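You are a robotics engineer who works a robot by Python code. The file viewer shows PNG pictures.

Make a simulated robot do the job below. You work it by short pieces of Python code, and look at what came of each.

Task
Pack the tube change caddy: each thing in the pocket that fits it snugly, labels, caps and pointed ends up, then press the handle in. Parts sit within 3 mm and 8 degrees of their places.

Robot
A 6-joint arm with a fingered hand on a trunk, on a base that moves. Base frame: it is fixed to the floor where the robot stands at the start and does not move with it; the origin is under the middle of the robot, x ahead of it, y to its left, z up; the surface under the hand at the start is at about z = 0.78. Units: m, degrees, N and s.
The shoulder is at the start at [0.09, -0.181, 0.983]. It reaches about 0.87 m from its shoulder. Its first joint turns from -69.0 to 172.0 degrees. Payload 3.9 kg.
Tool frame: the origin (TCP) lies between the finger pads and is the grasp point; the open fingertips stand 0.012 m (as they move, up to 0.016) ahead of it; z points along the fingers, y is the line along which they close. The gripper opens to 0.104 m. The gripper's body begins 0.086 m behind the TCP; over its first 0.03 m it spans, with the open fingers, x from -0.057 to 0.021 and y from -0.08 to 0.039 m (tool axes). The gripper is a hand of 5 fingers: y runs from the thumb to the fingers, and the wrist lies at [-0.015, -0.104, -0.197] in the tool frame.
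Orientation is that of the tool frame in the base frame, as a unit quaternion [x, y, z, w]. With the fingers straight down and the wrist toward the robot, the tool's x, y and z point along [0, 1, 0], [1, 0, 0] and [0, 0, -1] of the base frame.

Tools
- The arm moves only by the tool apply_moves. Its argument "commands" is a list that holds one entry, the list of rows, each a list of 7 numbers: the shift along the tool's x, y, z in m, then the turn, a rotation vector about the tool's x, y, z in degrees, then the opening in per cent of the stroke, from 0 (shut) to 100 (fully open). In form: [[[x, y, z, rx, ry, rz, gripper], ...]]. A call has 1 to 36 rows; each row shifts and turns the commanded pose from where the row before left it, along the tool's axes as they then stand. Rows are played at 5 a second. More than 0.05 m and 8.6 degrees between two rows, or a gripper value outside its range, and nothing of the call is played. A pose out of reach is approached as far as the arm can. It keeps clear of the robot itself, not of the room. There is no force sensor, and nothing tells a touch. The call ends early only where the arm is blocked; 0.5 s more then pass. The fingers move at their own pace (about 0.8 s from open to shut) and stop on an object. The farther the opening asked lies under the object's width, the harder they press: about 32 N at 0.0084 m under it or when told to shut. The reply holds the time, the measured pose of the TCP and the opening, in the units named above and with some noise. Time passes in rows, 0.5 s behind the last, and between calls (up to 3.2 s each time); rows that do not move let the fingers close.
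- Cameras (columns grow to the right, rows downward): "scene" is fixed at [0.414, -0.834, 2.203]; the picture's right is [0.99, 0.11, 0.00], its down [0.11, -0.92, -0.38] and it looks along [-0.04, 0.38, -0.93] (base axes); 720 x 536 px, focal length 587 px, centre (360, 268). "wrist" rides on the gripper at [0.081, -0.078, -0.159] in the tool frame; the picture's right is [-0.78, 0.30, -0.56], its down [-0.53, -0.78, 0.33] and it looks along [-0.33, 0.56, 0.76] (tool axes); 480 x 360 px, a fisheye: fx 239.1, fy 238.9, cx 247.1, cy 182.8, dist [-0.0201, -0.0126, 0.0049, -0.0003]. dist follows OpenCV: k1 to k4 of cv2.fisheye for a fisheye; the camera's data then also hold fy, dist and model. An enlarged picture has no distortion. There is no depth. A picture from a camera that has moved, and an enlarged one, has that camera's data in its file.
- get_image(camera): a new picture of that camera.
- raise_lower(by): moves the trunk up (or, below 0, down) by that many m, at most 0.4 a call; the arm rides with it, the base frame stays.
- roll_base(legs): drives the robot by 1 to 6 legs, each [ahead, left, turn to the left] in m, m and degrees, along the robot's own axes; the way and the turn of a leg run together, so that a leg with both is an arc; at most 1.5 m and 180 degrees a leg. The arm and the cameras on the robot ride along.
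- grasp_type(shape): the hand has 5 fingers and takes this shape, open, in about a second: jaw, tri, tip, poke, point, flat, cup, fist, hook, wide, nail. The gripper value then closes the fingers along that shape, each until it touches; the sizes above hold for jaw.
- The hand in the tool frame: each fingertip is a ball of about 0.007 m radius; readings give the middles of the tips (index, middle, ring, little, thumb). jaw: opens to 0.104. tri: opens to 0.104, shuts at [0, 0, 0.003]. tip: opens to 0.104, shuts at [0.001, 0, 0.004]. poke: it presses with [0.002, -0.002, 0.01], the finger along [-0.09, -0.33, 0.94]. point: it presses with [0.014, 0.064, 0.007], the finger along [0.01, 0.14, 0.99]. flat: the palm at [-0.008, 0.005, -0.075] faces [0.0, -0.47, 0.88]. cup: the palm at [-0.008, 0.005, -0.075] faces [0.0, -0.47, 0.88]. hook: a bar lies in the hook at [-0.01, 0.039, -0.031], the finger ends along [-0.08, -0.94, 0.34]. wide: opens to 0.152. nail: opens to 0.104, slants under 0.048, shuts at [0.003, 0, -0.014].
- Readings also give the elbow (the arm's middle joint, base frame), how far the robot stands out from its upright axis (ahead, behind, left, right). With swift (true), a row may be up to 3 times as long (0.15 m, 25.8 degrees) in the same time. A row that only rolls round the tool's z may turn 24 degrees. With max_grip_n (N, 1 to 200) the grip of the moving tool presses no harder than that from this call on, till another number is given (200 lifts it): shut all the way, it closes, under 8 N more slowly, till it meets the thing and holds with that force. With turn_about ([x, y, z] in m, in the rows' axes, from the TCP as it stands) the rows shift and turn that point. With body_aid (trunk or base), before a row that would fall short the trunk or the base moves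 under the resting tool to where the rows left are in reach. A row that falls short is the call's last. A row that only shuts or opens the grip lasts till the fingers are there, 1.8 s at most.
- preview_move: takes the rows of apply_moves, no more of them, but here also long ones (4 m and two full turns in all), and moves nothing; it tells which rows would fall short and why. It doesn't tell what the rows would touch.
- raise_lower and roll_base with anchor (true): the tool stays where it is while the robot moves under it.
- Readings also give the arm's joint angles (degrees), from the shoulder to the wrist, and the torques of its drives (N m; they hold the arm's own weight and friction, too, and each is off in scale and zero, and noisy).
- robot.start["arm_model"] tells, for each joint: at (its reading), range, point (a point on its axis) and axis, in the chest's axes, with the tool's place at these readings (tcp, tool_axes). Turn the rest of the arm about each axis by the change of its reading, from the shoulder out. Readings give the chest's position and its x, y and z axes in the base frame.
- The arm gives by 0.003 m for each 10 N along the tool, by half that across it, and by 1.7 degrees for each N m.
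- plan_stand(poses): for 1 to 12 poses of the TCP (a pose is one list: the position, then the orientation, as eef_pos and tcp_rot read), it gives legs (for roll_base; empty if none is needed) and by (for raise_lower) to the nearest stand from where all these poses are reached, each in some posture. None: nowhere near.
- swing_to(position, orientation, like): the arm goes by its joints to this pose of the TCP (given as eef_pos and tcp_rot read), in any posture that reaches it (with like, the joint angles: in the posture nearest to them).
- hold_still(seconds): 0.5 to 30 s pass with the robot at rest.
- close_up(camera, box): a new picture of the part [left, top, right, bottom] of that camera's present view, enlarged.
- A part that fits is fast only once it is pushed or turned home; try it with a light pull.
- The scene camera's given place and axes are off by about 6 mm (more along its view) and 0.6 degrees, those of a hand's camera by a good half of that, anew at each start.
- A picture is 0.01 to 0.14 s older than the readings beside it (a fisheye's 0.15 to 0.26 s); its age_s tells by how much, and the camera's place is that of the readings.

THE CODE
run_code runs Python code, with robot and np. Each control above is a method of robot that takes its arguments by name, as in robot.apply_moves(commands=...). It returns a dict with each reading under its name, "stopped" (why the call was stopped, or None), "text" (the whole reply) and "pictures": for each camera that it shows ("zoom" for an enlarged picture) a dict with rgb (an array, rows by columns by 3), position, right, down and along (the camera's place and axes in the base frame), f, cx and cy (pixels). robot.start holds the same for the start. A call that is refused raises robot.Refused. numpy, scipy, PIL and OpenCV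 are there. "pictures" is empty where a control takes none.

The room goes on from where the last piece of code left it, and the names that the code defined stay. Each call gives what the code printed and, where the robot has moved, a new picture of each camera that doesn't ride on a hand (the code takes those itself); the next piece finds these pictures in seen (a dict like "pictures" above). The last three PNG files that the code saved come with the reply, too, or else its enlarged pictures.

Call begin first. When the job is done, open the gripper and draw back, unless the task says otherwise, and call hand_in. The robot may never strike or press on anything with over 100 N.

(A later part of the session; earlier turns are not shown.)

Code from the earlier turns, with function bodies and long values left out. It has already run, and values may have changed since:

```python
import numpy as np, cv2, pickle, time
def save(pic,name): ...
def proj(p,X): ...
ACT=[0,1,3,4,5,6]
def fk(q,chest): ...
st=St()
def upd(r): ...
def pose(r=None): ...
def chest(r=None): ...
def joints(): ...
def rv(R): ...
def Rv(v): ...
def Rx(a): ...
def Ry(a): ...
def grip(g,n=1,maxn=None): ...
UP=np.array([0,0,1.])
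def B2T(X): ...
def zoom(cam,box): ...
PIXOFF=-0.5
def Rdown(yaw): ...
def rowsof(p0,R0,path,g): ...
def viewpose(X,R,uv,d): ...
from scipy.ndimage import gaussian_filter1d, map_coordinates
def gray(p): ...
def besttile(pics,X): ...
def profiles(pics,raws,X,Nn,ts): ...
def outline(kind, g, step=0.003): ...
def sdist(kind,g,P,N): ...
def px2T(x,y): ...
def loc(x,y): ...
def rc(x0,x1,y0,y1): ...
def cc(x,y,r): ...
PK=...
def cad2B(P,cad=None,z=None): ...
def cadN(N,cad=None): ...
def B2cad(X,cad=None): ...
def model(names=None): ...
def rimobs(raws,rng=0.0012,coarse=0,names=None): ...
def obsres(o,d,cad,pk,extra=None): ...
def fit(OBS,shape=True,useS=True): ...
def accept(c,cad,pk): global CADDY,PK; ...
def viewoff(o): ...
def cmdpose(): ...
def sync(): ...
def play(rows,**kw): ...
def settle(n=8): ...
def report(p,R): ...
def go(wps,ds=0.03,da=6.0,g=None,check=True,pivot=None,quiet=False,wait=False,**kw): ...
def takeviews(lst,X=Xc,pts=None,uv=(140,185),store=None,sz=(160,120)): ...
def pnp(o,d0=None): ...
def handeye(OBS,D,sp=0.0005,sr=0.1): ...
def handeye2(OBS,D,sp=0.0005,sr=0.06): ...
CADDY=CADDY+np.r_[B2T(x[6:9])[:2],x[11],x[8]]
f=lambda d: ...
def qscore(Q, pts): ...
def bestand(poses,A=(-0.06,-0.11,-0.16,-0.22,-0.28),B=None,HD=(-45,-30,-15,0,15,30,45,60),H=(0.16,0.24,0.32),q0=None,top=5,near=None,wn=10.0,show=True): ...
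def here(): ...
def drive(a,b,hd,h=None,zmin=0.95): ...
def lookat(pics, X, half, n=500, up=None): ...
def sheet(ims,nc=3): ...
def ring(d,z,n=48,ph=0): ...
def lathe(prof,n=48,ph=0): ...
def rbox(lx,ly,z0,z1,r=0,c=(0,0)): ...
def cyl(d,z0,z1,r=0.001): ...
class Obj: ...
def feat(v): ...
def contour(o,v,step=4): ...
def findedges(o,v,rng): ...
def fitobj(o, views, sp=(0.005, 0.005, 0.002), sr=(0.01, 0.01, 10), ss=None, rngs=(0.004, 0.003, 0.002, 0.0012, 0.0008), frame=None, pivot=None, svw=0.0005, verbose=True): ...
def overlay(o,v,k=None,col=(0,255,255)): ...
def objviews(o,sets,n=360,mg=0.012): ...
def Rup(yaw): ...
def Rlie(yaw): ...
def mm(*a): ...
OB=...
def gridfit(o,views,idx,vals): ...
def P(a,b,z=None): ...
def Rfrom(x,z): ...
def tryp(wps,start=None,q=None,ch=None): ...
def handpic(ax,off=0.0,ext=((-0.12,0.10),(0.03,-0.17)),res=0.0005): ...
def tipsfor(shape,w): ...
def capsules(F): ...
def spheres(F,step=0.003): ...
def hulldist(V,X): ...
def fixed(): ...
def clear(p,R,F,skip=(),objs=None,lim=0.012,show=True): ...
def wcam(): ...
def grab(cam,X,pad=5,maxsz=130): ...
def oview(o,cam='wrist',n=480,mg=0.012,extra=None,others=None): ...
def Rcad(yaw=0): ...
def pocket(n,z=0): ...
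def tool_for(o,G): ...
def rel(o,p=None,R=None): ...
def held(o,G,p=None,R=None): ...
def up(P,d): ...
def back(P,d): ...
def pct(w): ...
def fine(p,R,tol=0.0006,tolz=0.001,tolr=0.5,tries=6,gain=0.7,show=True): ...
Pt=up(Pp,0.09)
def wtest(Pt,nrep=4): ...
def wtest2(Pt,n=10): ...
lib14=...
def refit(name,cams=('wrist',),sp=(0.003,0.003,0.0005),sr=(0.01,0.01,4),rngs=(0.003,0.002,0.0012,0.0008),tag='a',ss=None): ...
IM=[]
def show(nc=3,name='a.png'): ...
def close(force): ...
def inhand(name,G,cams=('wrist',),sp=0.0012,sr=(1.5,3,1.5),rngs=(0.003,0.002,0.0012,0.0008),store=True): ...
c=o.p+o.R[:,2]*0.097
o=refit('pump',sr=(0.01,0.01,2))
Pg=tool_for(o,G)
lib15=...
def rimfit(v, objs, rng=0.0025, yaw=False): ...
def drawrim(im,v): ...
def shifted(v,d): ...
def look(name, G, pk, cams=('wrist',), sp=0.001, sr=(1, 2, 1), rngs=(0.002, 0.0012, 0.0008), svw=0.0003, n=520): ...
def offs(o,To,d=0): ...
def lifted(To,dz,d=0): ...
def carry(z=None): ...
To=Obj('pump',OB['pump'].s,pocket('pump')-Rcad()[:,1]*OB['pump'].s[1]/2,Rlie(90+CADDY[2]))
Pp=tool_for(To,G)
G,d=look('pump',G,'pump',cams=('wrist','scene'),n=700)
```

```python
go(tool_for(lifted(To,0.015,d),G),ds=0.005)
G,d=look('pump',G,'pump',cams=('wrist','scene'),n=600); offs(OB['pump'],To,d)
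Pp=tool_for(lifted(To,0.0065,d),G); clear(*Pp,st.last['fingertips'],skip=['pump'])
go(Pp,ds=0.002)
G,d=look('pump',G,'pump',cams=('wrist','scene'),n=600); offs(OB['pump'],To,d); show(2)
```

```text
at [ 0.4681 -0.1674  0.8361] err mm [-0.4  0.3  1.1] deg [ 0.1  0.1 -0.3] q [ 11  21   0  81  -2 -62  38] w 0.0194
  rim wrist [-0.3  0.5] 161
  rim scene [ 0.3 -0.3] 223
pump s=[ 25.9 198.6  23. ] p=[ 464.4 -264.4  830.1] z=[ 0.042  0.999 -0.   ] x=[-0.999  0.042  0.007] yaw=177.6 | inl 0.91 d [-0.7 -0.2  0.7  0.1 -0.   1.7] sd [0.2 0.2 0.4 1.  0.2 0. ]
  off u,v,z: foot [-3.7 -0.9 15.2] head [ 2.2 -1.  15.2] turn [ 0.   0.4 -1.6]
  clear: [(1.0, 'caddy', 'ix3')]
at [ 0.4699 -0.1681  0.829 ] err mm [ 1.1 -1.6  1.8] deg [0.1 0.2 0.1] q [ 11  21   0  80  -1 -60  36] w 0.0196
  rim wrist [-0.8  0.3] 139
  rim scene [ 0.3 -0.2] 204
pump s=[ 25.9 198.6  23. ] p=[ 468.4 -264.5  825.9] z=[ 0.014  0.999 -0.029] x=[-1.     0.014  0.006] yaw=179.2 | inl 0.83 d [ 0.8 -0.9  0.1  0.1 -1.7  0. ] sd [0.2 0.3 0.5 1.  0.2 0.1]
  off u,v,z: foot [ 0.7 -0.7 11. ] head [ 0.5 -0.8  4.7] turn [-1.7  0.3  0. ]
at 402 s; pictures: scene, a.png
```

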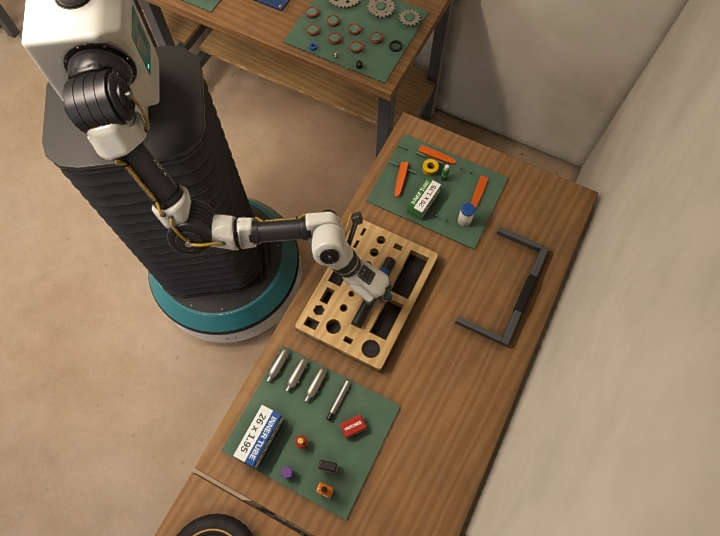

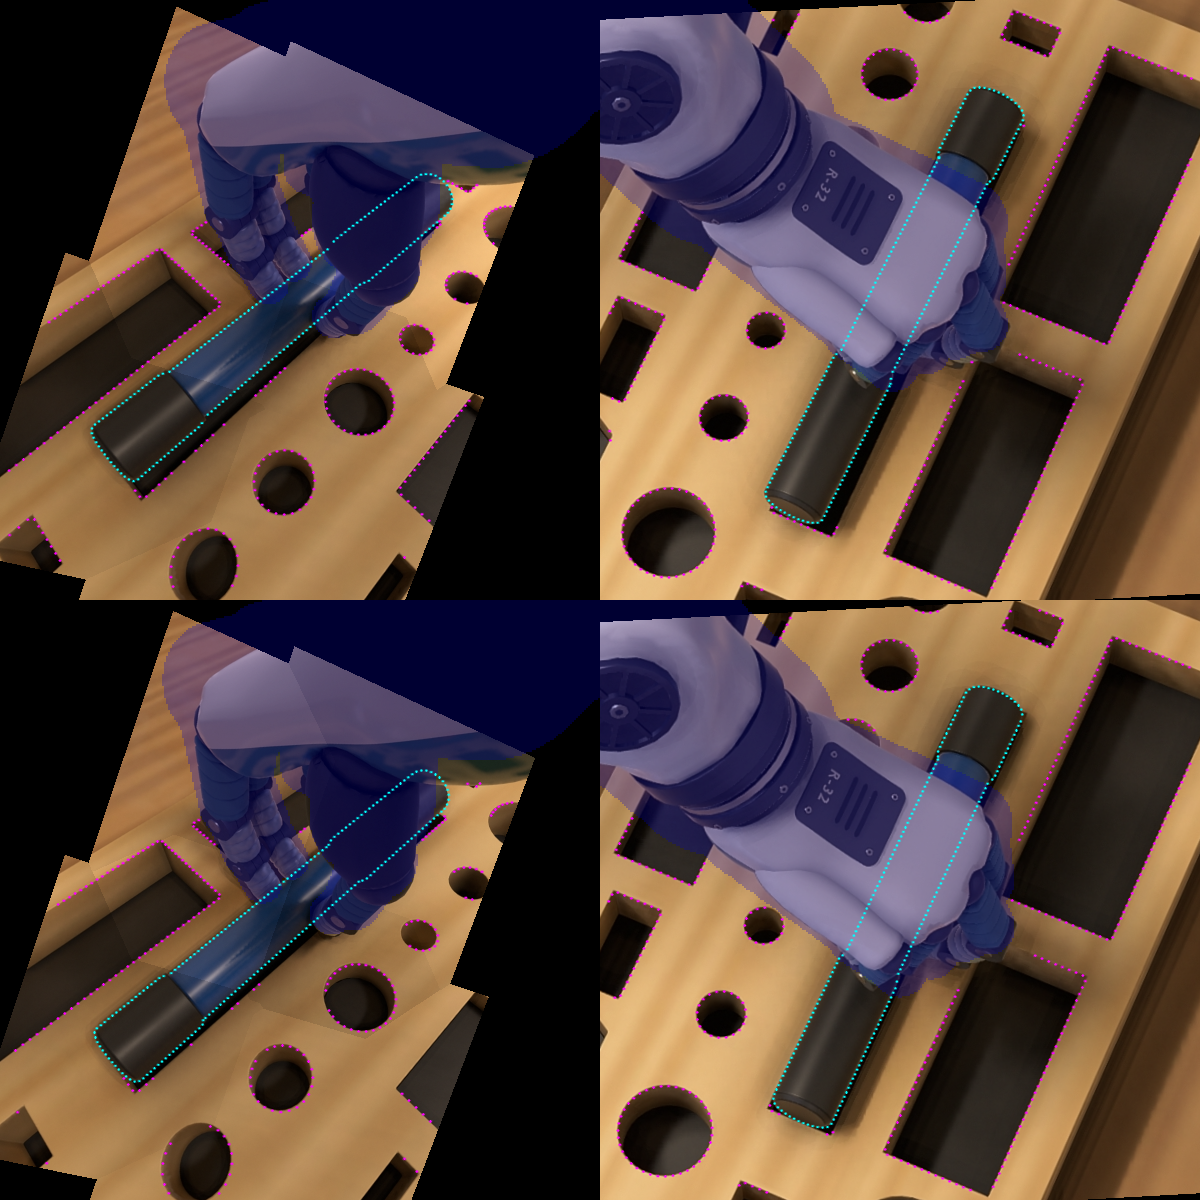

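```python
def jog(u=0,v=0,z=0,n=2,rot=None,pivot=None):
    c,Rc=st.cmd; p=c+Rcad()@mm(u,v,z); R=Rc
    if rot is not None:
        W=Rv(Rcad()@np.array(rot,float)); R=W@Rc
        if pivot is not None: p=p+(pivot+W@(c-pivot))-c
    path=[(c+(p-c)*s,Rc@Rv(rv(Rc.T@R)*s)) for s in np.arange(1,n+1)/n]
    play(rowsof(c,Rc,path,st.grip)); settle(); report(p,R)
jog(v=1.8)
G,d=look('pump',G,'pump',cams=('wrist','scene'),n=600); offs(OB['pump'],To,d); show(2)
```

```text
at [ 0.4695 -0.1658  0.8276] err mm [ 0.7 -1.1  0.4] deg [0.1 0.2 0.1] q [ 11  21   0  80  -1 -60  36] w 0.0205
  rim wrist [-0.2  0.3] 149
  rim scene [ 0.3 -0.3] 209
pump s=[ 25.9 198.6  23. ] p=[ 469.3 -262.8  827. ] z=[ 0.004  0.999 -0.041] x=[-1.     0.005  0.006] yaw=179.7 | inl 0.57 d [-0.6  0.4 -1.3  0.  -0.7 -0.6] sd [0.2 0.3 0.5 1.  0.3 0.1]
  off u,v,z: foot [ 1.  1. 12.] head [-1.3  0.8  3.2] turn [-2.3  0.4  0.6]
at 404 s; pictures: scene, a.png
```

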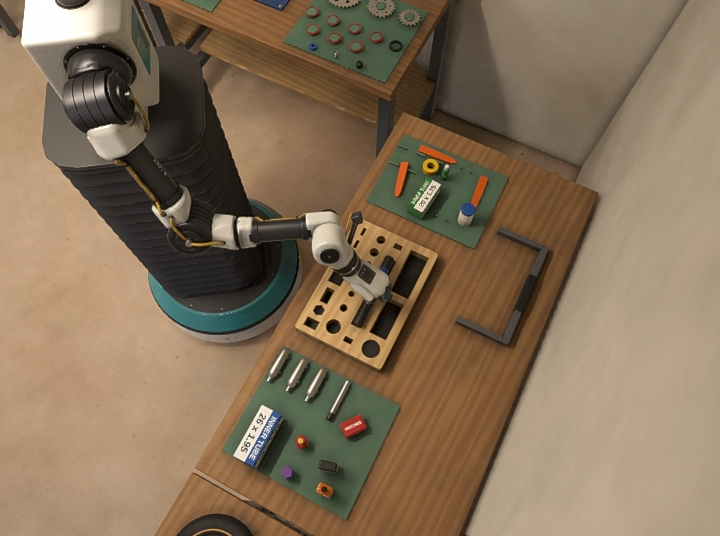

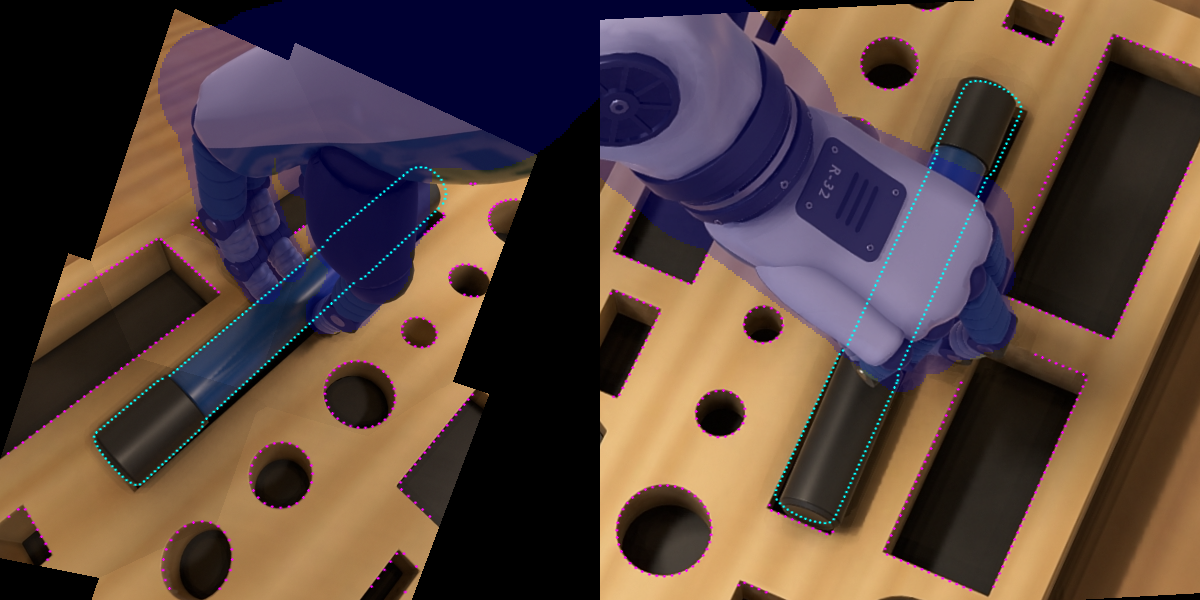

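```python
print(st.last['fingertips'])
G,d=look('pump',G,'pump',cams=('wrist','scene'),n=600,rngs=(0.005,0.003,0.002,0.001),sr=(1,3,3)); offs(OB['pump'],To,d)
print(st.last['fingertips'])
IM.append(zoom('scene',[340,250,440,330])['rgb']);show(3)
```

```text
[[0.0088, 0.0178, 0.0034], [-0.0092, 0.0184, 0.0038], [-0.0256, -0.0039, -0.0664], [-0.0368, -0.0053, -0.0709], [-0.0005, -0.0144, 0.0028]]
  rim wrist [-0.2  0.3] 148
  rim scene [ 0.3 -0.3] 206
pump s=[ 25.9 198.6  23. ] p=[ 469.9 -263.2  826.6] z=[-0.008  1.    -0.023] x=[-1.    -0.008  0.008] yaw=-179.6 | inl 0.65 d [-0.4 -0.6 -1.4  0.1  1.  -0.7] sd [0.2 0.3 0.5 1.  0.2 0.1]
  off u,v,z: foot [ 1.7  0.6 11.7] head [-3.3  0.5  6.8] turn [-1.3  0.4  1.3]
[[0.0088, 0.0178, 0.0034], [-0.0092, 0.0184, 0.0038], [-0.0256, -0.0039, -0.0664], [-0.0368, -0.0053, -0.0709], [-0.0005, -0.0144, 0.0028]]
at 404 s; pictures: scene
```

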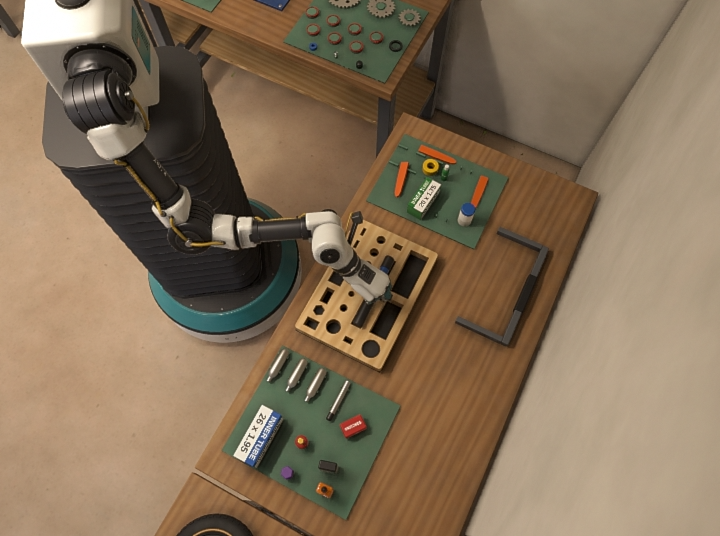

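View /workdir/runs/start0/a.png

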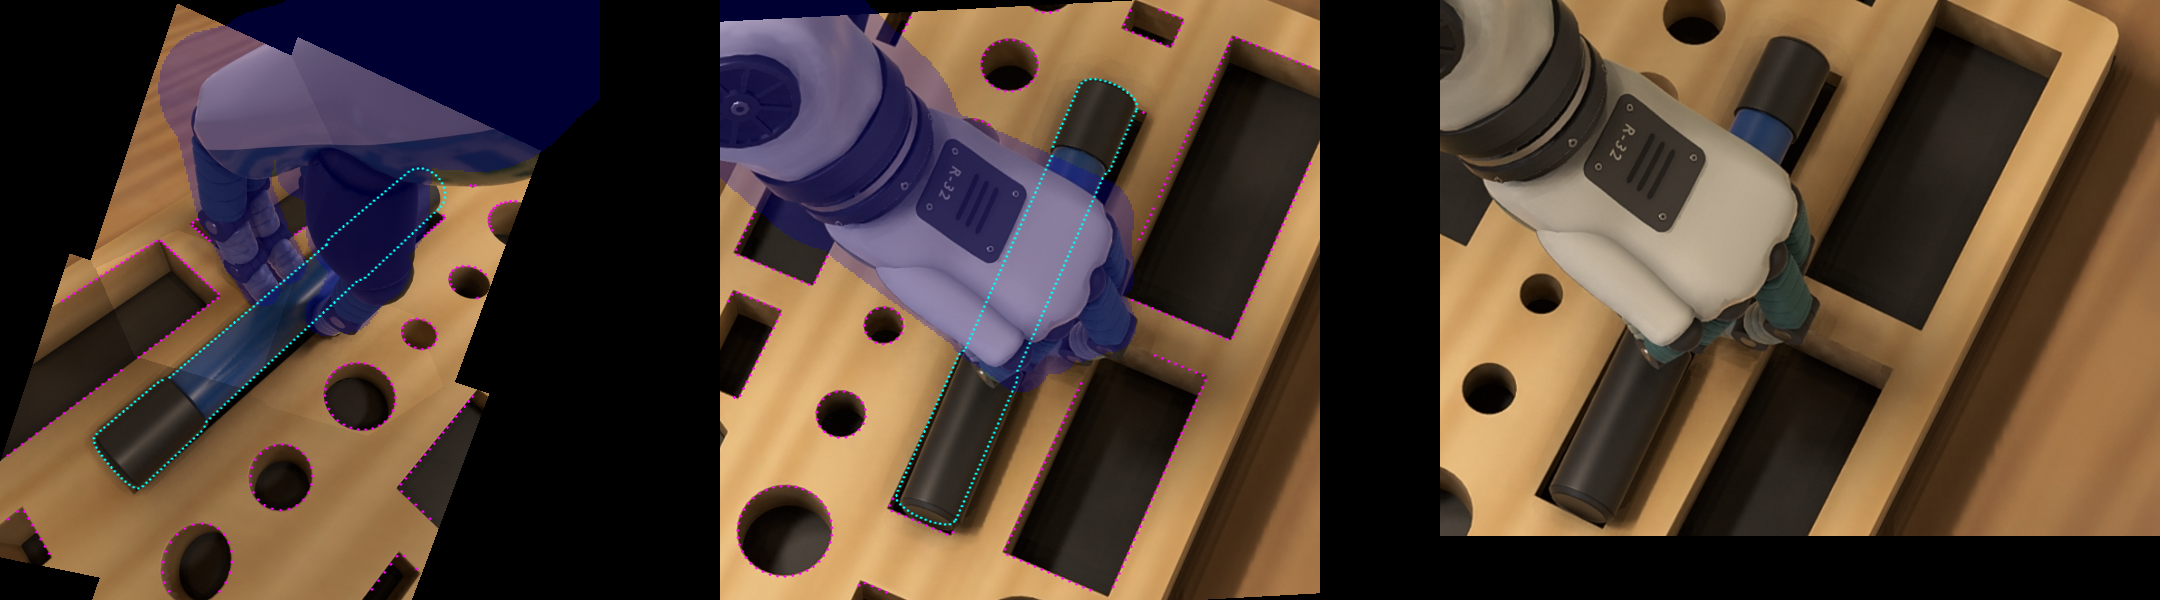

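```python
jog(rot=[0,0,-1.8],v=-0.3,n=3)
G,d=look('pump',G,'pump',cams=('wrist','scene'),n=600,rngs=(0.005,0.003,0.002,0.001),sr=(1,3,3)); offs(OB['pump'],To,d)
print(st.last['fingertips']); show(2)
```

```text
at [ 0.4695 -0.1655  0.8284] err mm [ 0.7 -0.5  1.2] deg [0.2 0.  0.1] q [ 11  20   0  79  -2 -60  38] w 0.0205
  rim wrist [-0.9  0.9] 113
  rim scene [ 0.3 -0.3] 210
pump s=[ 25.9 198.6  23. ] p=[ 468.2 -261.6  826.6] z=[ 0.008  1.    -0.02 ] x=[-1.     0.008  0.006] yaw=179.5 | inl 0.84 d [ 1.3 -0.2  0.5  0.  -0.  -0.9] sd [0.2 0.2 0.5 1.  0.2 0.1]
  off u,v,z: foot [ 0.6  1.6 11.7] head [-0.9  1.6  7.5] turn [-1.1  0.3  0.4]
[[0.0087, 0.0169, 0.0028], [-0.0092, 0.0184, 0.0038], [-0.0256, -0.0039, -0.0664], [-0.0368, -0.0053, -0.0709], [-0.0004, -0.0145, 0.0033]]
at 406 s; pictures: scene, a.png
```

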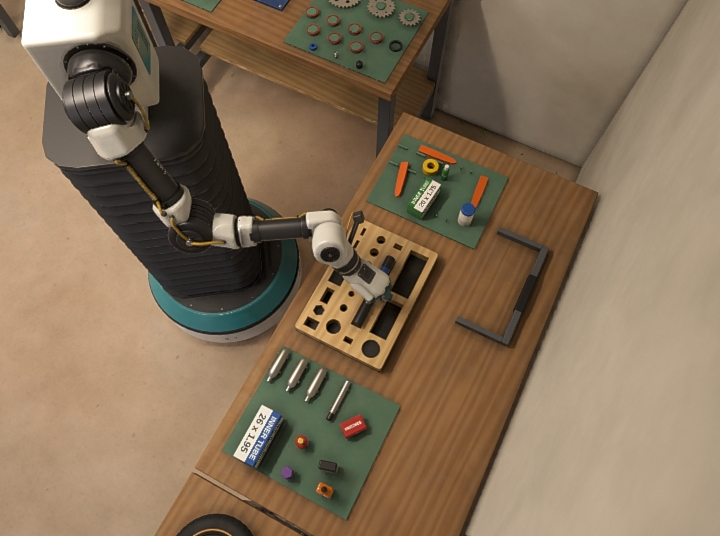

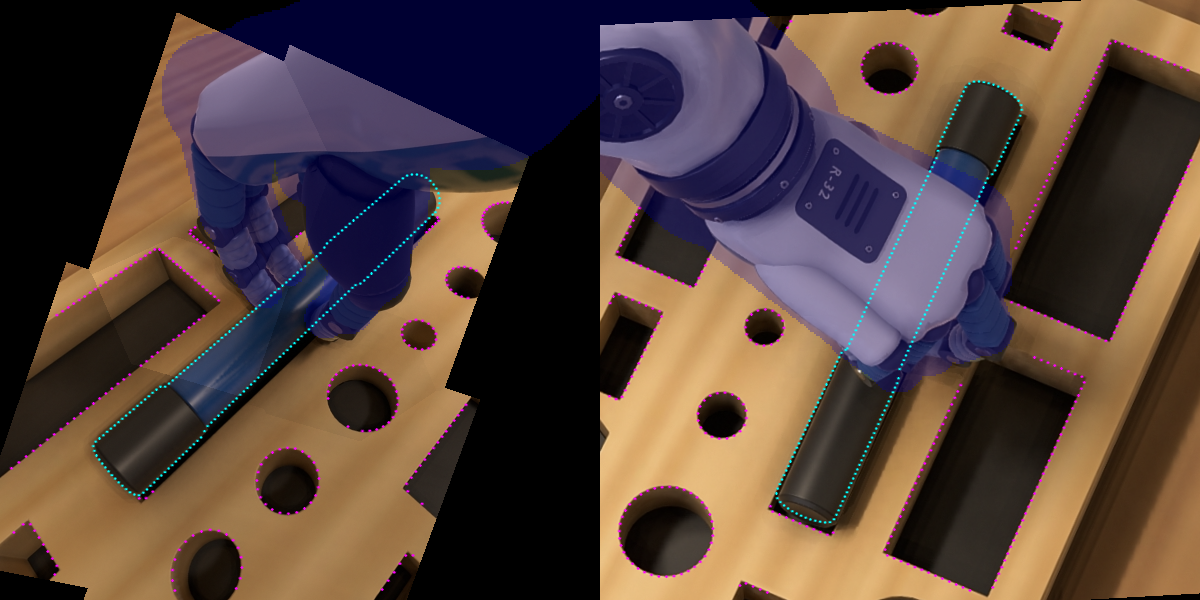

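```python
jog(v=-0.6)
grip(pct(0.030),2); settle()
go(up(st.cmd,0.05),ds=0.012)
OB['pump']=lifted(To,0.0)
def check(name,To,pk,cams=('wrist','scene'),sp=(0.0015,0.0015,0.003),sr=(1.5,1.5,1.5),n=520):
    settle(); o=OB[name]; oth=[x for k,x in OB.items() if k!=name]; ex=cad2B(outline(*PK[pk])[0]); vs=[oview(o,c,n=n,mg=0.022,extra=ex,others=oth) for c in cams]; v2=[]
    for c,v in zip(cams,vs):
        d,k=rimfit(v,oth+[o]); print('  rim',c,(B2T(d)*1000).round(1)[:2],k); w=shifted(v,d)
        # hide what lies under the caddy's top
        cc=contour(o,w,2); V=np.vstack(o.parts()); z=V[cc[:,0].astype(int),2]*(1-cc[:,2])+V[cc[:,1].astype(int),2]*cc[:,2]; m=w['mask'].copy()
        for u in cc[z<CADDY[3]+0.002,3:5]: cv2.circle(m,(int(u[0]),int(u[1])),2,1,-1)
        w['mask']=m; v2.append(w)
    o=fitobj(o,v2,sp=sp,sr=sr,rngs=(0.003,0.002,0.0012,0.0008),pivot=o.ctr()[0],svw=0.0003); OB[name]=o; offs(o,To)
    for k,(v,w) in enumerate(zip(vs,v2)):
        w=dict(w); w.pop('mask'); IM.append(overlay(o,w,k))
check('pump',To,'pump',n=700); show(2)
```

```text
at [ 0.4679 -0.1672  0.828 ] err mm [-1.  -1.5  0.8] deg [0.2 0.  0.1] q [ 11  20   0  79  -2 -60  38] w 0.0206
at [ 0.4695 -0.166   0.8783] err mm [ 0.7 -0.4  1.1] deg [ 0.3 -0.1  0.1] q [ 11  23   0  88   1 -69  38] w 0.0316
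  rim wrist [0.8 0.2] 192
  rim scene [ 0.2 -0.2] 214
pump s=[ 25.9 198.6  23. ] p=[ 467.6 -262.5  820.4] z=[ 0.028  0.999 -0.026] x=[-1.     0.028 -0.   ] yaw=178.4 | inl 0.92 d [ 0.3  1.5  2.8 -1.5  0.  -0.7] sd [0.3 0.3 0.9 0.5 1.5 0.2]
  off u,v,z: foot [-1.   1.5  5.4] head [ 1.8  1.4 -0.3] turn [-1.5  0.  -0.7]
at 412 s; pictures: scene, a.png
```

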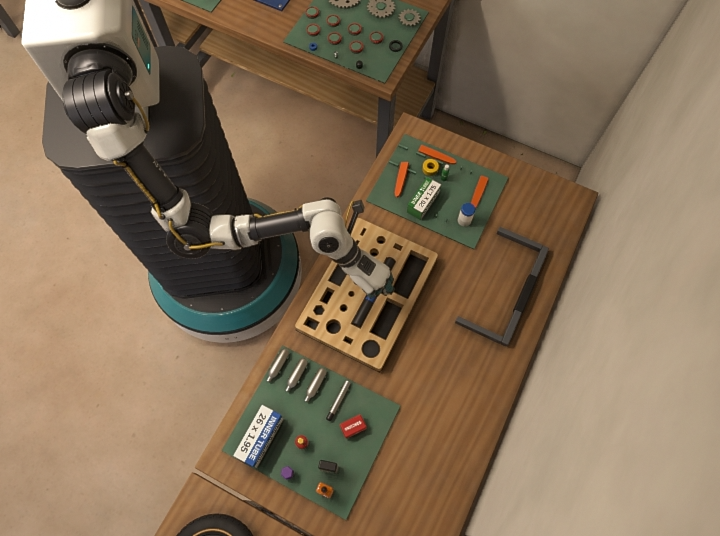

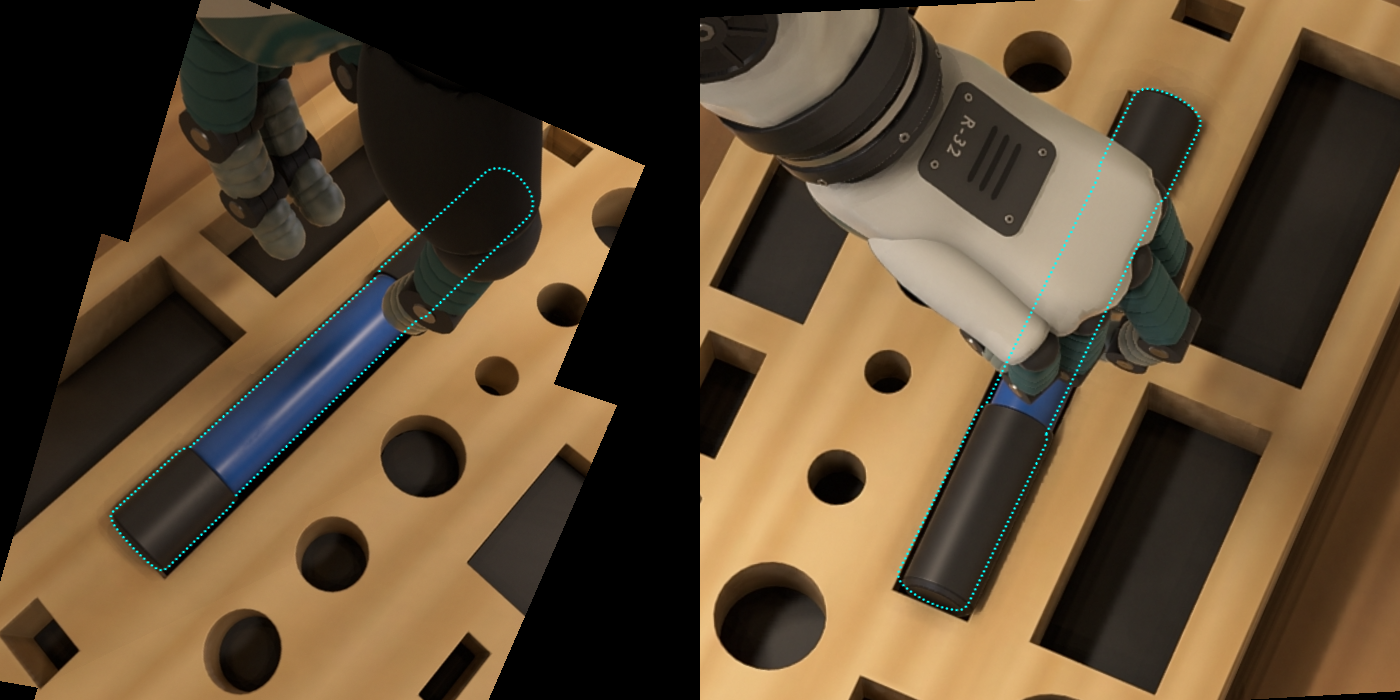

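```python
Pv=viewpose(pocket('pump'),Rdown(10)@Rx(-15)@Ry(10),(135,190),0.30); print(B2T(Pv[0]))
go([up(st.cmd,0.04),Pv]); OB['pump']=lifted(To,0.0)
check('pump',To,'pump',n=800); show(2)
```

```text
[ 0.4407 -0.2847  0.9104]
at [ 0.4417 -0.2832  0.91  ] err mm [ 1.   1.5 -0.4] deg [0.1 0.2 0.3] q [-32  63   0  97   1 -20  82] w 0.0316
  rim wrist [-1.6  0.8] 328
  rim scene [-0.3 -0. ] 290
pump s=[ 25.9 198.6  23. ] p=[ 467.8 -263.4  817.8] z=[ 0.024  1.    -0.011] x=[-1.     0.024 -0.   ] yaw=178.6 | inl 0.97 d [ 0.2  0.6  1.9 -0.6 -0.  -0.5] sd [0.3 0.2 0.5 0.3 1.5 0.2]
  off u,v,z: foot [-0.7  0.6  2.9] head [1.3 0.6 0.6] turn [-0.6 -0.  -0.5]
at 414 s; pictures: scene, a.png
```

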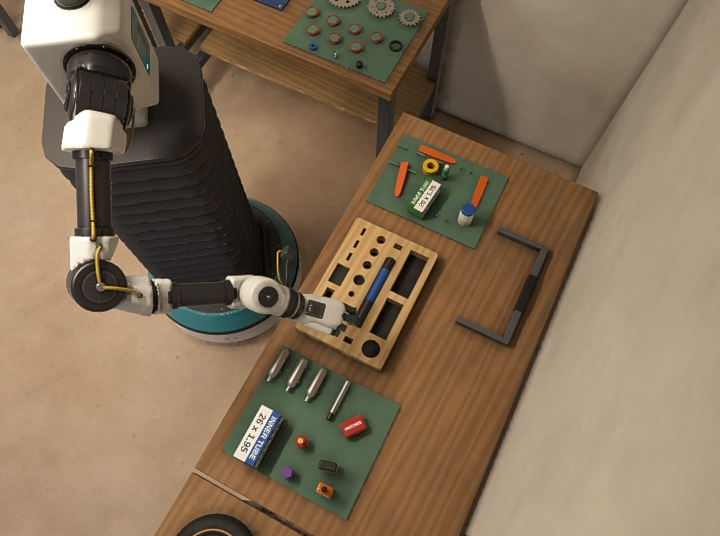

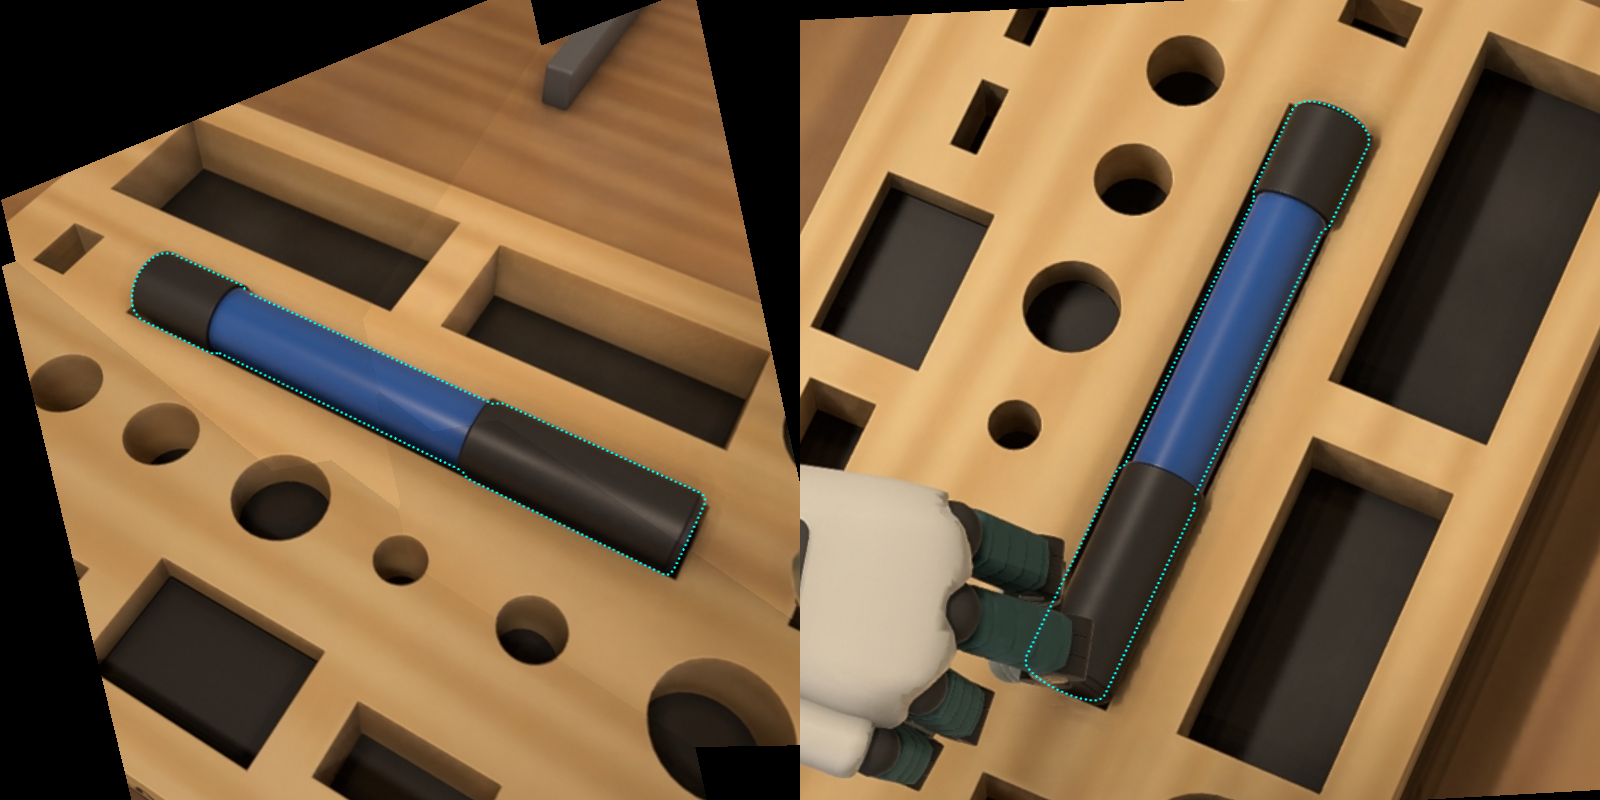

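```python
Xp=cad2B([0.0156,-0.07],z=0)[0]
go((Xp+UP*0.89,Rdown(5)))
upd(robot.grasp_type(shape='tip')); grip(3,2)
zc=CADDY[3]+0.0135+0.0105
go((Xp+UP*(zc+0.008),Rdown(5)),ds=0.015,wait=True); print(st.last['fingertips'],st.last['joint torques'])
for dz in (0.003,0.0,-0.002):
    go((Xp+UP*(zc+dz),Rdown(5)),ds=0.002,wait=True); print(st.last['fingertips'],st.last['joint torques'])
go((Xp+UP*0.89,Rdown(5)),ds=0.02)
Pv=viewpose(pocket('pump'),Rdown(0)@Rx(-20)@Ry(10),(135,190),0.33); print(B2T(Pv[0]))
go(Pv); OB['pump']=lifted(To,0.001)
check('pump',To,'pump',n=800); show(2)
```

```text
at [ 0.4705 -0.2326  0.8898] err mm [ 1.6  2.  -0.2] deg [ 0.3  0.2 -0.1] q [  2  38   0  93  18 -64  35] w 0.0316
at [ 0.4692 -0.2343  0.8478] err mm [0.3 0.3 0.9] deg [ 0.3  0.  -0.1] q [  3  34   0  86  15 -58  33] w 0.0055
[[0.0011, 0.0079, 0.0037], [-0.0091, -0.0045, -0.0473], [-0.0257, -0.0067, -0.0557], [-0.0371, -0.0081, -0.0613], [0.0, -0.0099, 0.0029]] [9.23, 10.7, -0.02, 5.43, -0.98, 0.56, 0.04]
at [ 0.4691 -0.2341  0.842 ] err mm [0.2 0.6 0.1] deg [ 0.3  0.  -0.1] q [  3  33   0  86  14 -57  33] w 0.0055
[[0.0011, 0.0079, 0.0037], [-0.0091, -0.0045, -0.0473], [-0.0257, -0.0067, -0.0557], [-0.0371, -0.0081, -0.0613], [0.0, -0.0099, 0.0029]] [9.41, 10.83, -0.09, 5.37, -0.99, 0.57, 0.05]
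at [ 0.4687 -0.235   0.8374] err mm [-0.2 -0.3 -1.5] deg [ 0.2 -0.  -0.1] q [  3  33   0  85  14 -56  33] w 0.0059
[[0.0002, 0.0058, 0.0035], [-0.0095, -0.0024, -0.053], [-0.0249, -0.0056, -0.0612], [-0.0354, -0.0064, -0.066], [0.0012, -0.0056, 0.0014]] [7.99, 9.39, -0.03, 4.54, -0.68, 0.2, 0.0]
at [ 0.4692 -0.2347  0.8374] err mm [ 0.2 -0.1  0.5] deg [ 0.2 -0.  -0.1] q [  3  33   0  84  14 -56  32] w 0.0059
[[0.0002, 0.0058, 0.0035], [-0.0095, -0.0024, -0.053], [-0.0249, -0.0056, -0.0612], [-0.0354, -0.0064, -0.066], [0.0012, -0.0056, 0.0014]] [7.45, 8.86, -0.07, 3.82, -0.49, 0.12, -0.01]
at [ 0.4671 -0.2362  0.8882] err mm [-1.9 -1.6 -1.8] deg [ 0.2  0.1 -0.1] q [  2  38   0  94  18 -63  36] w 0.0036
[ 0.3932 -0.2839  0.9281]
PREVIEW: row 3 (row 3: the arm can't take that pose from this posture; short by 0.011 m and 2.0 degrees; no clear posture reaches the last pose from here; it does with the base -0.071 m ahead and 0.071 to the left; it does with the tool turned by [6.0, -13.0, 2.0] degrees about the base axes; with body_aid the robot looks for a place from which the rows are in reach)
Traceback (most recent call last):
  File "code45", line 11, in <module>
    go(Pv); OB['pump']=lifted(To,0.001)
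    ~~^^^^
RuntimeError: infeasible
at 434 s; pictures: scene
```

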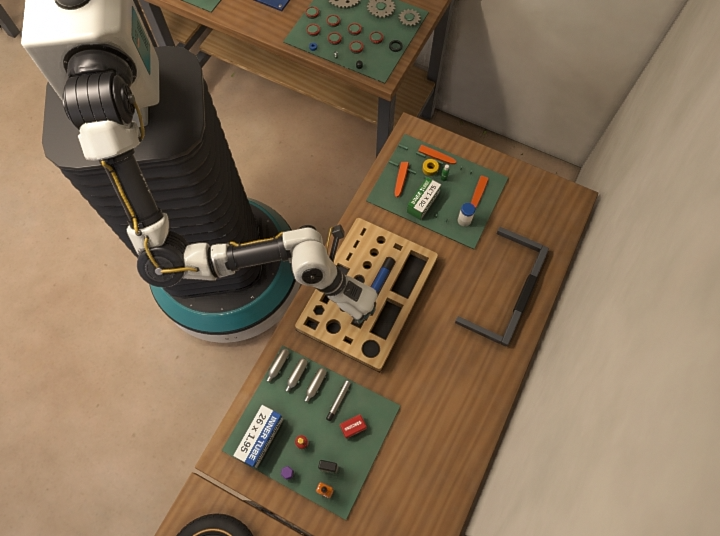

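```python
lib16=r'''
def torq(n=2):
    T=[st.last['joint torques']]
    for i in range(n-1): T.append(upd(robot.hold_still(seconds=0.5))['joint torques'])
    return np.mean(T,0)
def tare(n=2): st.tau=torq(n)
def force(n=2,at=None):
    dt=(torq(n)-st.tau)[ACT]; p,R,pts,axs=fk(joints(),chest()); p=p if at is None else at
    J=np.array([np.cross(axs[i],p-pts[i]) for i in ACT]); w=1/np.array([0.7,0.6,0.3,0.08,0.06,0.05])
    F=np.linalg.lstsq(J*w[:,None],-dt*w,rcond=None)[0]; return (F@Rcad()).round(1)
def standfor(poses,**kw):
    kw.setdefault('H',(0.32,)); kw.setdefault('A',(-0.07,-0.11,-0.15,-0.2,-0.25)); kw.setdefault('HD',range(-60,91,10)); kw.setdefault('top',1)
    r=bestand(poses,near=here(),**kw); return r[0][0]
def neutral(z=1.0):
    # the hand straight up, then to a pose with room in all joints
    p,R=st.cmd
    if p[2]<z: go((np.r_[p[:2],z],R),ds=0.03,quiet=True)
def travel(poses,z=0.97,**kw):
    s=standfor(poses,**kw); neutral(z); drive(*s,zmin=z-0.005); return s
def Tup(name,pk,yaw,dep):
    return Obj(OB[name].kind,OB[name].s,pocket(pk,-dep),Rcad(yaw))
def topgrasp(o,h,yaw,dx=0):
    R=Rdown(yaw); return o.p+UP*(h+0.0033)-R[:,0]*dx,R
def yawof(o): x=B2T(o.R[:,0]); return np.degrees(np.arctan2(x[1],x[0]))
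'''
open('lib16.py','w').write(lib16); exec(lib16)
OB['pump']=lifted(To,0.0)
name='small'; o=OB[name]; o.s[:]=mm(100,44,46)
Pg=topgrasp(o,0.036,yawof(o)-90); G=rel(o,*Pg); To=Tup(name,'small',90,0.028); Pp=tool_for(To,G)
clear(*Pg,tipsfor('tri',0.056),skip=[name]); clear(*Pp,tipsfor('tri',0.052),skip=[name])
travel([up(Pg,0.14),Pg])
upd(robot.grasp_type(shape='tri')); go([up(Pg,0.14),up(Pg,0.05)],g=pct(0.056))
o=refit(name); Pg=tool_for(o,G); show()
```

```text
clear: []
  clear: [(0.6, 'caddy', 'ix3'), (6.9, 'pump', 'th3')]
(-0.2, 0.03, 50.0, 0.32) 27.6 [ 24.  20.  85. -10. -87.  51.] [ 22.  15.  63. -17. -63.  58.]
base [-0.206  0.032 50.2  ] trunk 0.318 tcp [0.4638 0.0629 0.9663]
at [0.4714 0.1378 0.8766] err mm [-1.9 -0.9  1.8] deg [-0.1  0.1 -0.2] q [ 21  18   0  75 -14 -74  55] w 0.0556
box s=[100.  44.  46.] p=[474.3 139.1 784.7] z=[0. 0. 1.] x=[0.119 0.993 0.   ] yaw=83.2 | inl 0.97 d [ 1.   0.3 -0.8  0.   0.  -0.2] sd [0.2 0.1 0.4 0.  0.  0.1]
at 443 s; pictures: scene, a.png
```

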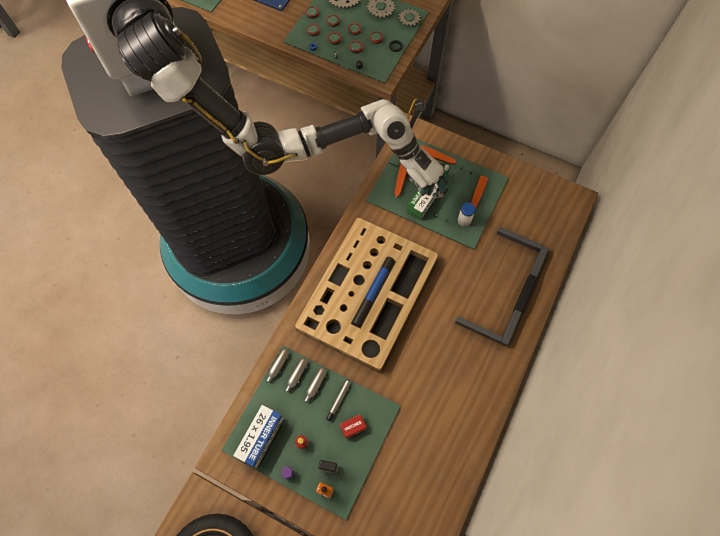

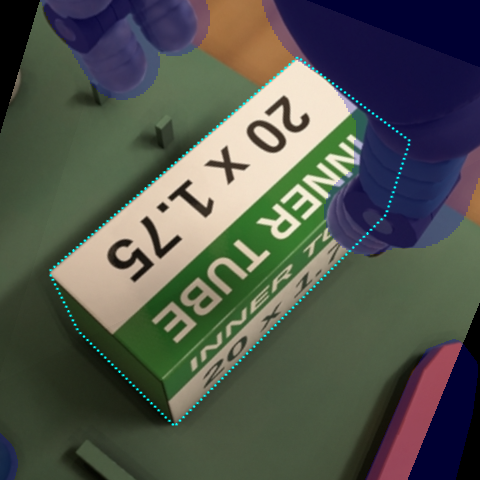

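```python
def pick(name,Pg,f,lift=0.025,cams=('wrist',),sr=(1.5,3,2),appr=None):
    pre=up(Pg,0.015) if appr is None else (Pg[0]+appr*0.015,Pg[1])
    go([pre],ds=0.015,quiet=True); go(Pg,ds=0.005,wait=True)
    G=rel(OB[name]); close(f)
    go(up(Pg,lift),ds=0.006,wait=True)
    return inhand(name,G,cams=cams,sr=sr,rngs=(0.004,0.003,0.002,0.0012,0.0008))
Pg=up(Pg,0.001)
G=pick(name,Pg,10,cams=('wrist','scene'))
Pp=tool_for(To,G); travel([up(Pp,0.14),Pp]); go([up(Pp,0.14),tool_for(lifted(To,0.028+0.012),G)],ds=0.025)
G,d=look(name,G,'small',cams=('wrist','scene'),sr=(1.5,2,2),rngs=(0.003,0.002,0.0012,0.0008)); offs(OB[name],To,d); show(2)
```

```text
at [0.4751 0.1387 0.8254] err mm [ 0.8 -0.4  0.4] deg [-0. -0.  0.] q [ 21  16   0  64 -16 -64  58] w 0.0556
  closed w 0.0391 tips [[0.0093, 0.0268, 0.0048], [-0.0075, 0.0263, 0.0041], [0.0, -0.029, 0.0032]]
at [0.476  0.14   0.8509] err mm [1.7 1.  0.9] deg [-0.1  0.1  0. ] q [ 21  17   0  69 -14 -69  57] w 0.0391
box s=[100.  44.  46.] p=[473.5 140.8 808.3] z=[ 0.013 -0.004  1.   ] x=[0.116 0.993 0.003] yaw=83.4 | inl 0.98 d [ 0.  -1.1  1.8  0.7  0.3 -0.2] sd [0.4 0.4 0.5 0.2 0.4 0.2]
(-0.15, -0.03, 30.0, 0.32) 32.7 [ 15.  37.  91.  18. -74.  32.] [ 15.  27.  69.  10. -52.  28.]
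base [-0.146 -0.033 30.3  ] trunk 0.318 tcp [ 0.527  -0.1591  0.971 ]
at [ 0.5301 -0.2115  0.8655] err mm [-0.2  2.4 -4. ] deg [ 0.2  0.2 -0.1] q [ 12  31   0  80  12 -60  31] w 0.0391
  rim wrist [-1.5  0.3] 62
  rim scene [ 0.3 -0.2] 41
box s=[100.  44.  46.] p=[ 527.8 -210.4  825. ] z=[-0.003  0.004  1.   ] x=[ 0.025  1.    -0.003] yaw=88.6 | inl 0.98 d [ 0.7 -0.5 -1.7 -0.4 -0.3  0.5] sd [0.3 0.3 0.4 0.3 0.4 0.2]
  off u,v,z: foot [ 0.9  2.8 38. ] head [ 0.5  3.3 38. ] turn [-0.2 -0.2 -0.5]
at 460 s; pictures: scene, a.png
```

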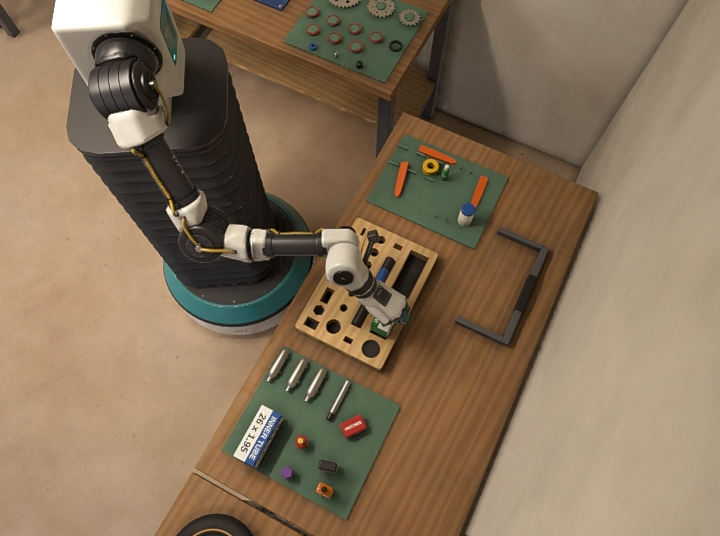

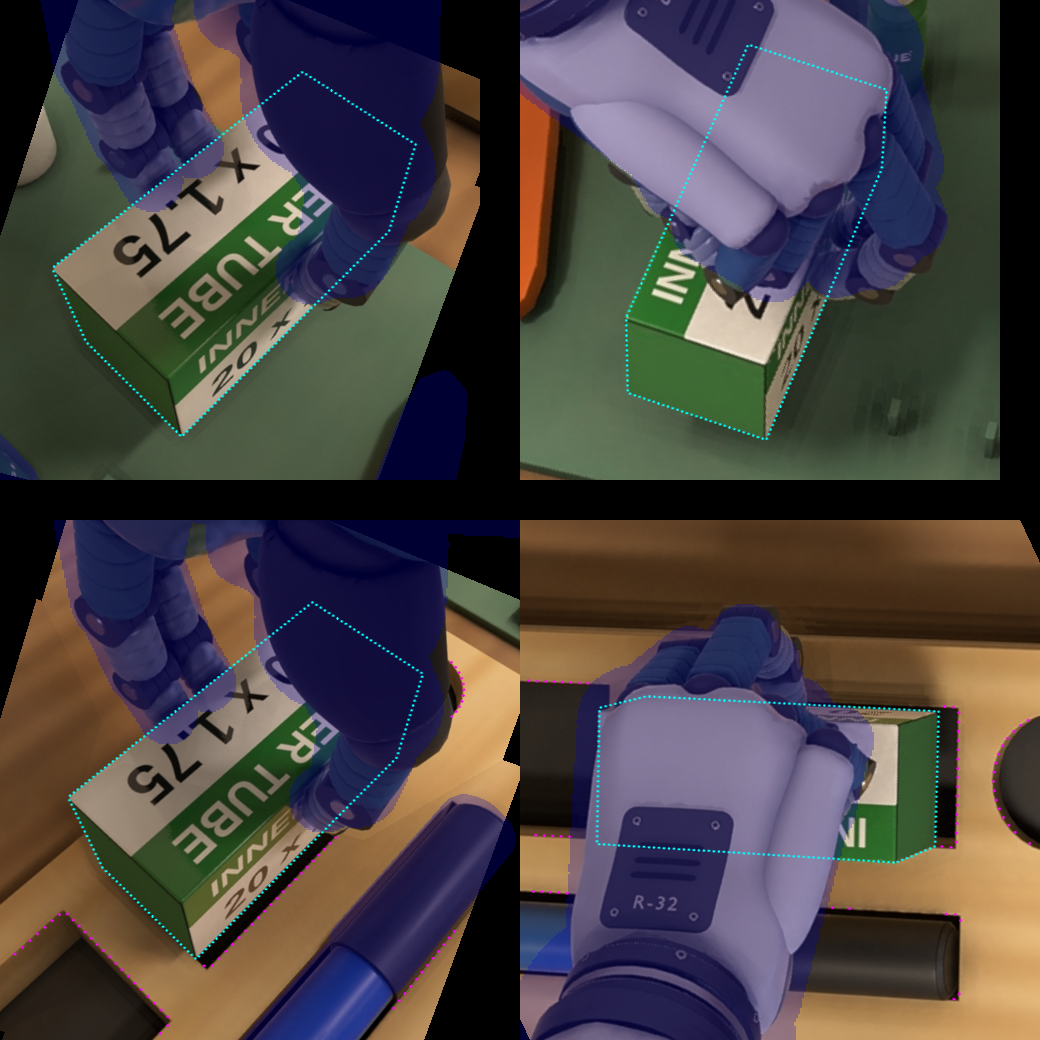

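```python
def aim(dz,ds=0.002,**kw):
    # dz: the foot's height over the caddy's top
    dep=CADDY[3]-To.p[2]; go(tool_for(lifted(To,dep+dz,d),G),ds=ds,da=1.5,check=False,wait=True,**kw)
def lk(pk,cams=('wrist','scene'),**kw):
    global G,d
    G,d=look(name,G,pk,cams=cams,**kw); dep=CADDY[3]-To.p[2]; return offs(OB[name],lifted(To,dep),d)
aim(0.003); lk('small'); aim(0.002); tare(); lk('small'); IM.clear()
aim(-0.004,ds=0.0015); print('F',force()); lk('small',rngs=(0.004,0.002,0.001),sr=(2,3,2)); show(2)
```

```text
at [ 0.5293 -0.2136  0.8594] err mm [-0.   0.7  0.6] deg [-0.3 -0.1  0. ] q [ 12  31   0  79  12 -59  30] w 0.0391
  rim wrist [2.  0.4] 48
  rim scene [ 0.3 -0.2] 43
box s=[100.  44.  46.] p=[ 528.2 -213.7  816.7] z=[-0.006  0.026  1.   ] x=[ 0.022  0.999 -0.026] yaw=88.7 | inl 0.63 d [-0.2  1.2  1.7 -0.2 -1.3  0.4] sd [0.3 0.5 0.7 0.7 0.5 0.3]
  off u,v,z: foot [-2.1 -0.6  1.8] head [-3.   3.1  1.8] turn [-1.5 -0.4 -0.4]
at [ 0.5326 -0.2139  0.8593] err mm [ 1.   0.  -0.3] deg [-0.1 -0.1  0.1] q [ 12  32   0  78  14 -58  29] w 0.0374
  rim wrist [-1.3  0.3] 62
  rim scene [ 0.3 -0.2] 47
box s=[100.  44.  46.] p=[ 529.6 -211.5  817.4] z=[ 0.026 -0.035  0.999] x=[0.002 0.999 0.035] yaw=89.9 | inl 0.75 d [ 0.1 -0.7 -0.5  1.6  2.1 -0.7] sd [0.3 0.3 0.5 0.4 0.4 0.3]
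  off u,v,z: foot [2.6 1.7 2.4] head [ 6.4 -3.3  2.3] turn [2.  1.5 0.8]
at [ 0.5307 -0.2147  0.8525] err mm [ 1.8 -0.5 -0.6] deg [0.3 0.1 0.2] q [ 11  30   0  78  10 -56  30] w 0.0381
F [-0.1  0.1 -0.3]
  rim wrist [-1.   0.3] 57
  rim scene [0.3 0.2] 35
box s=[100.  44.  46.] p=[ 528.6 -213.6  811.9] z=[-0.007 -0.008  1.   ] x=[0.021 1.    0.008] yaw=88.8 | inl 0.93 d [-0.2 -0.5 -1.5 -0.6  0.2  0.5] sd [0.3 0.3 0.4 0.3 0.4 0.2]
  off u,v,z: foot [ 1.3 -0.3 -3.1] head [ 0.3 -1.4 -3.1] turn [ 0.4 -0.4 -0.3]
at 468 s; pictures: scene, a.png
```

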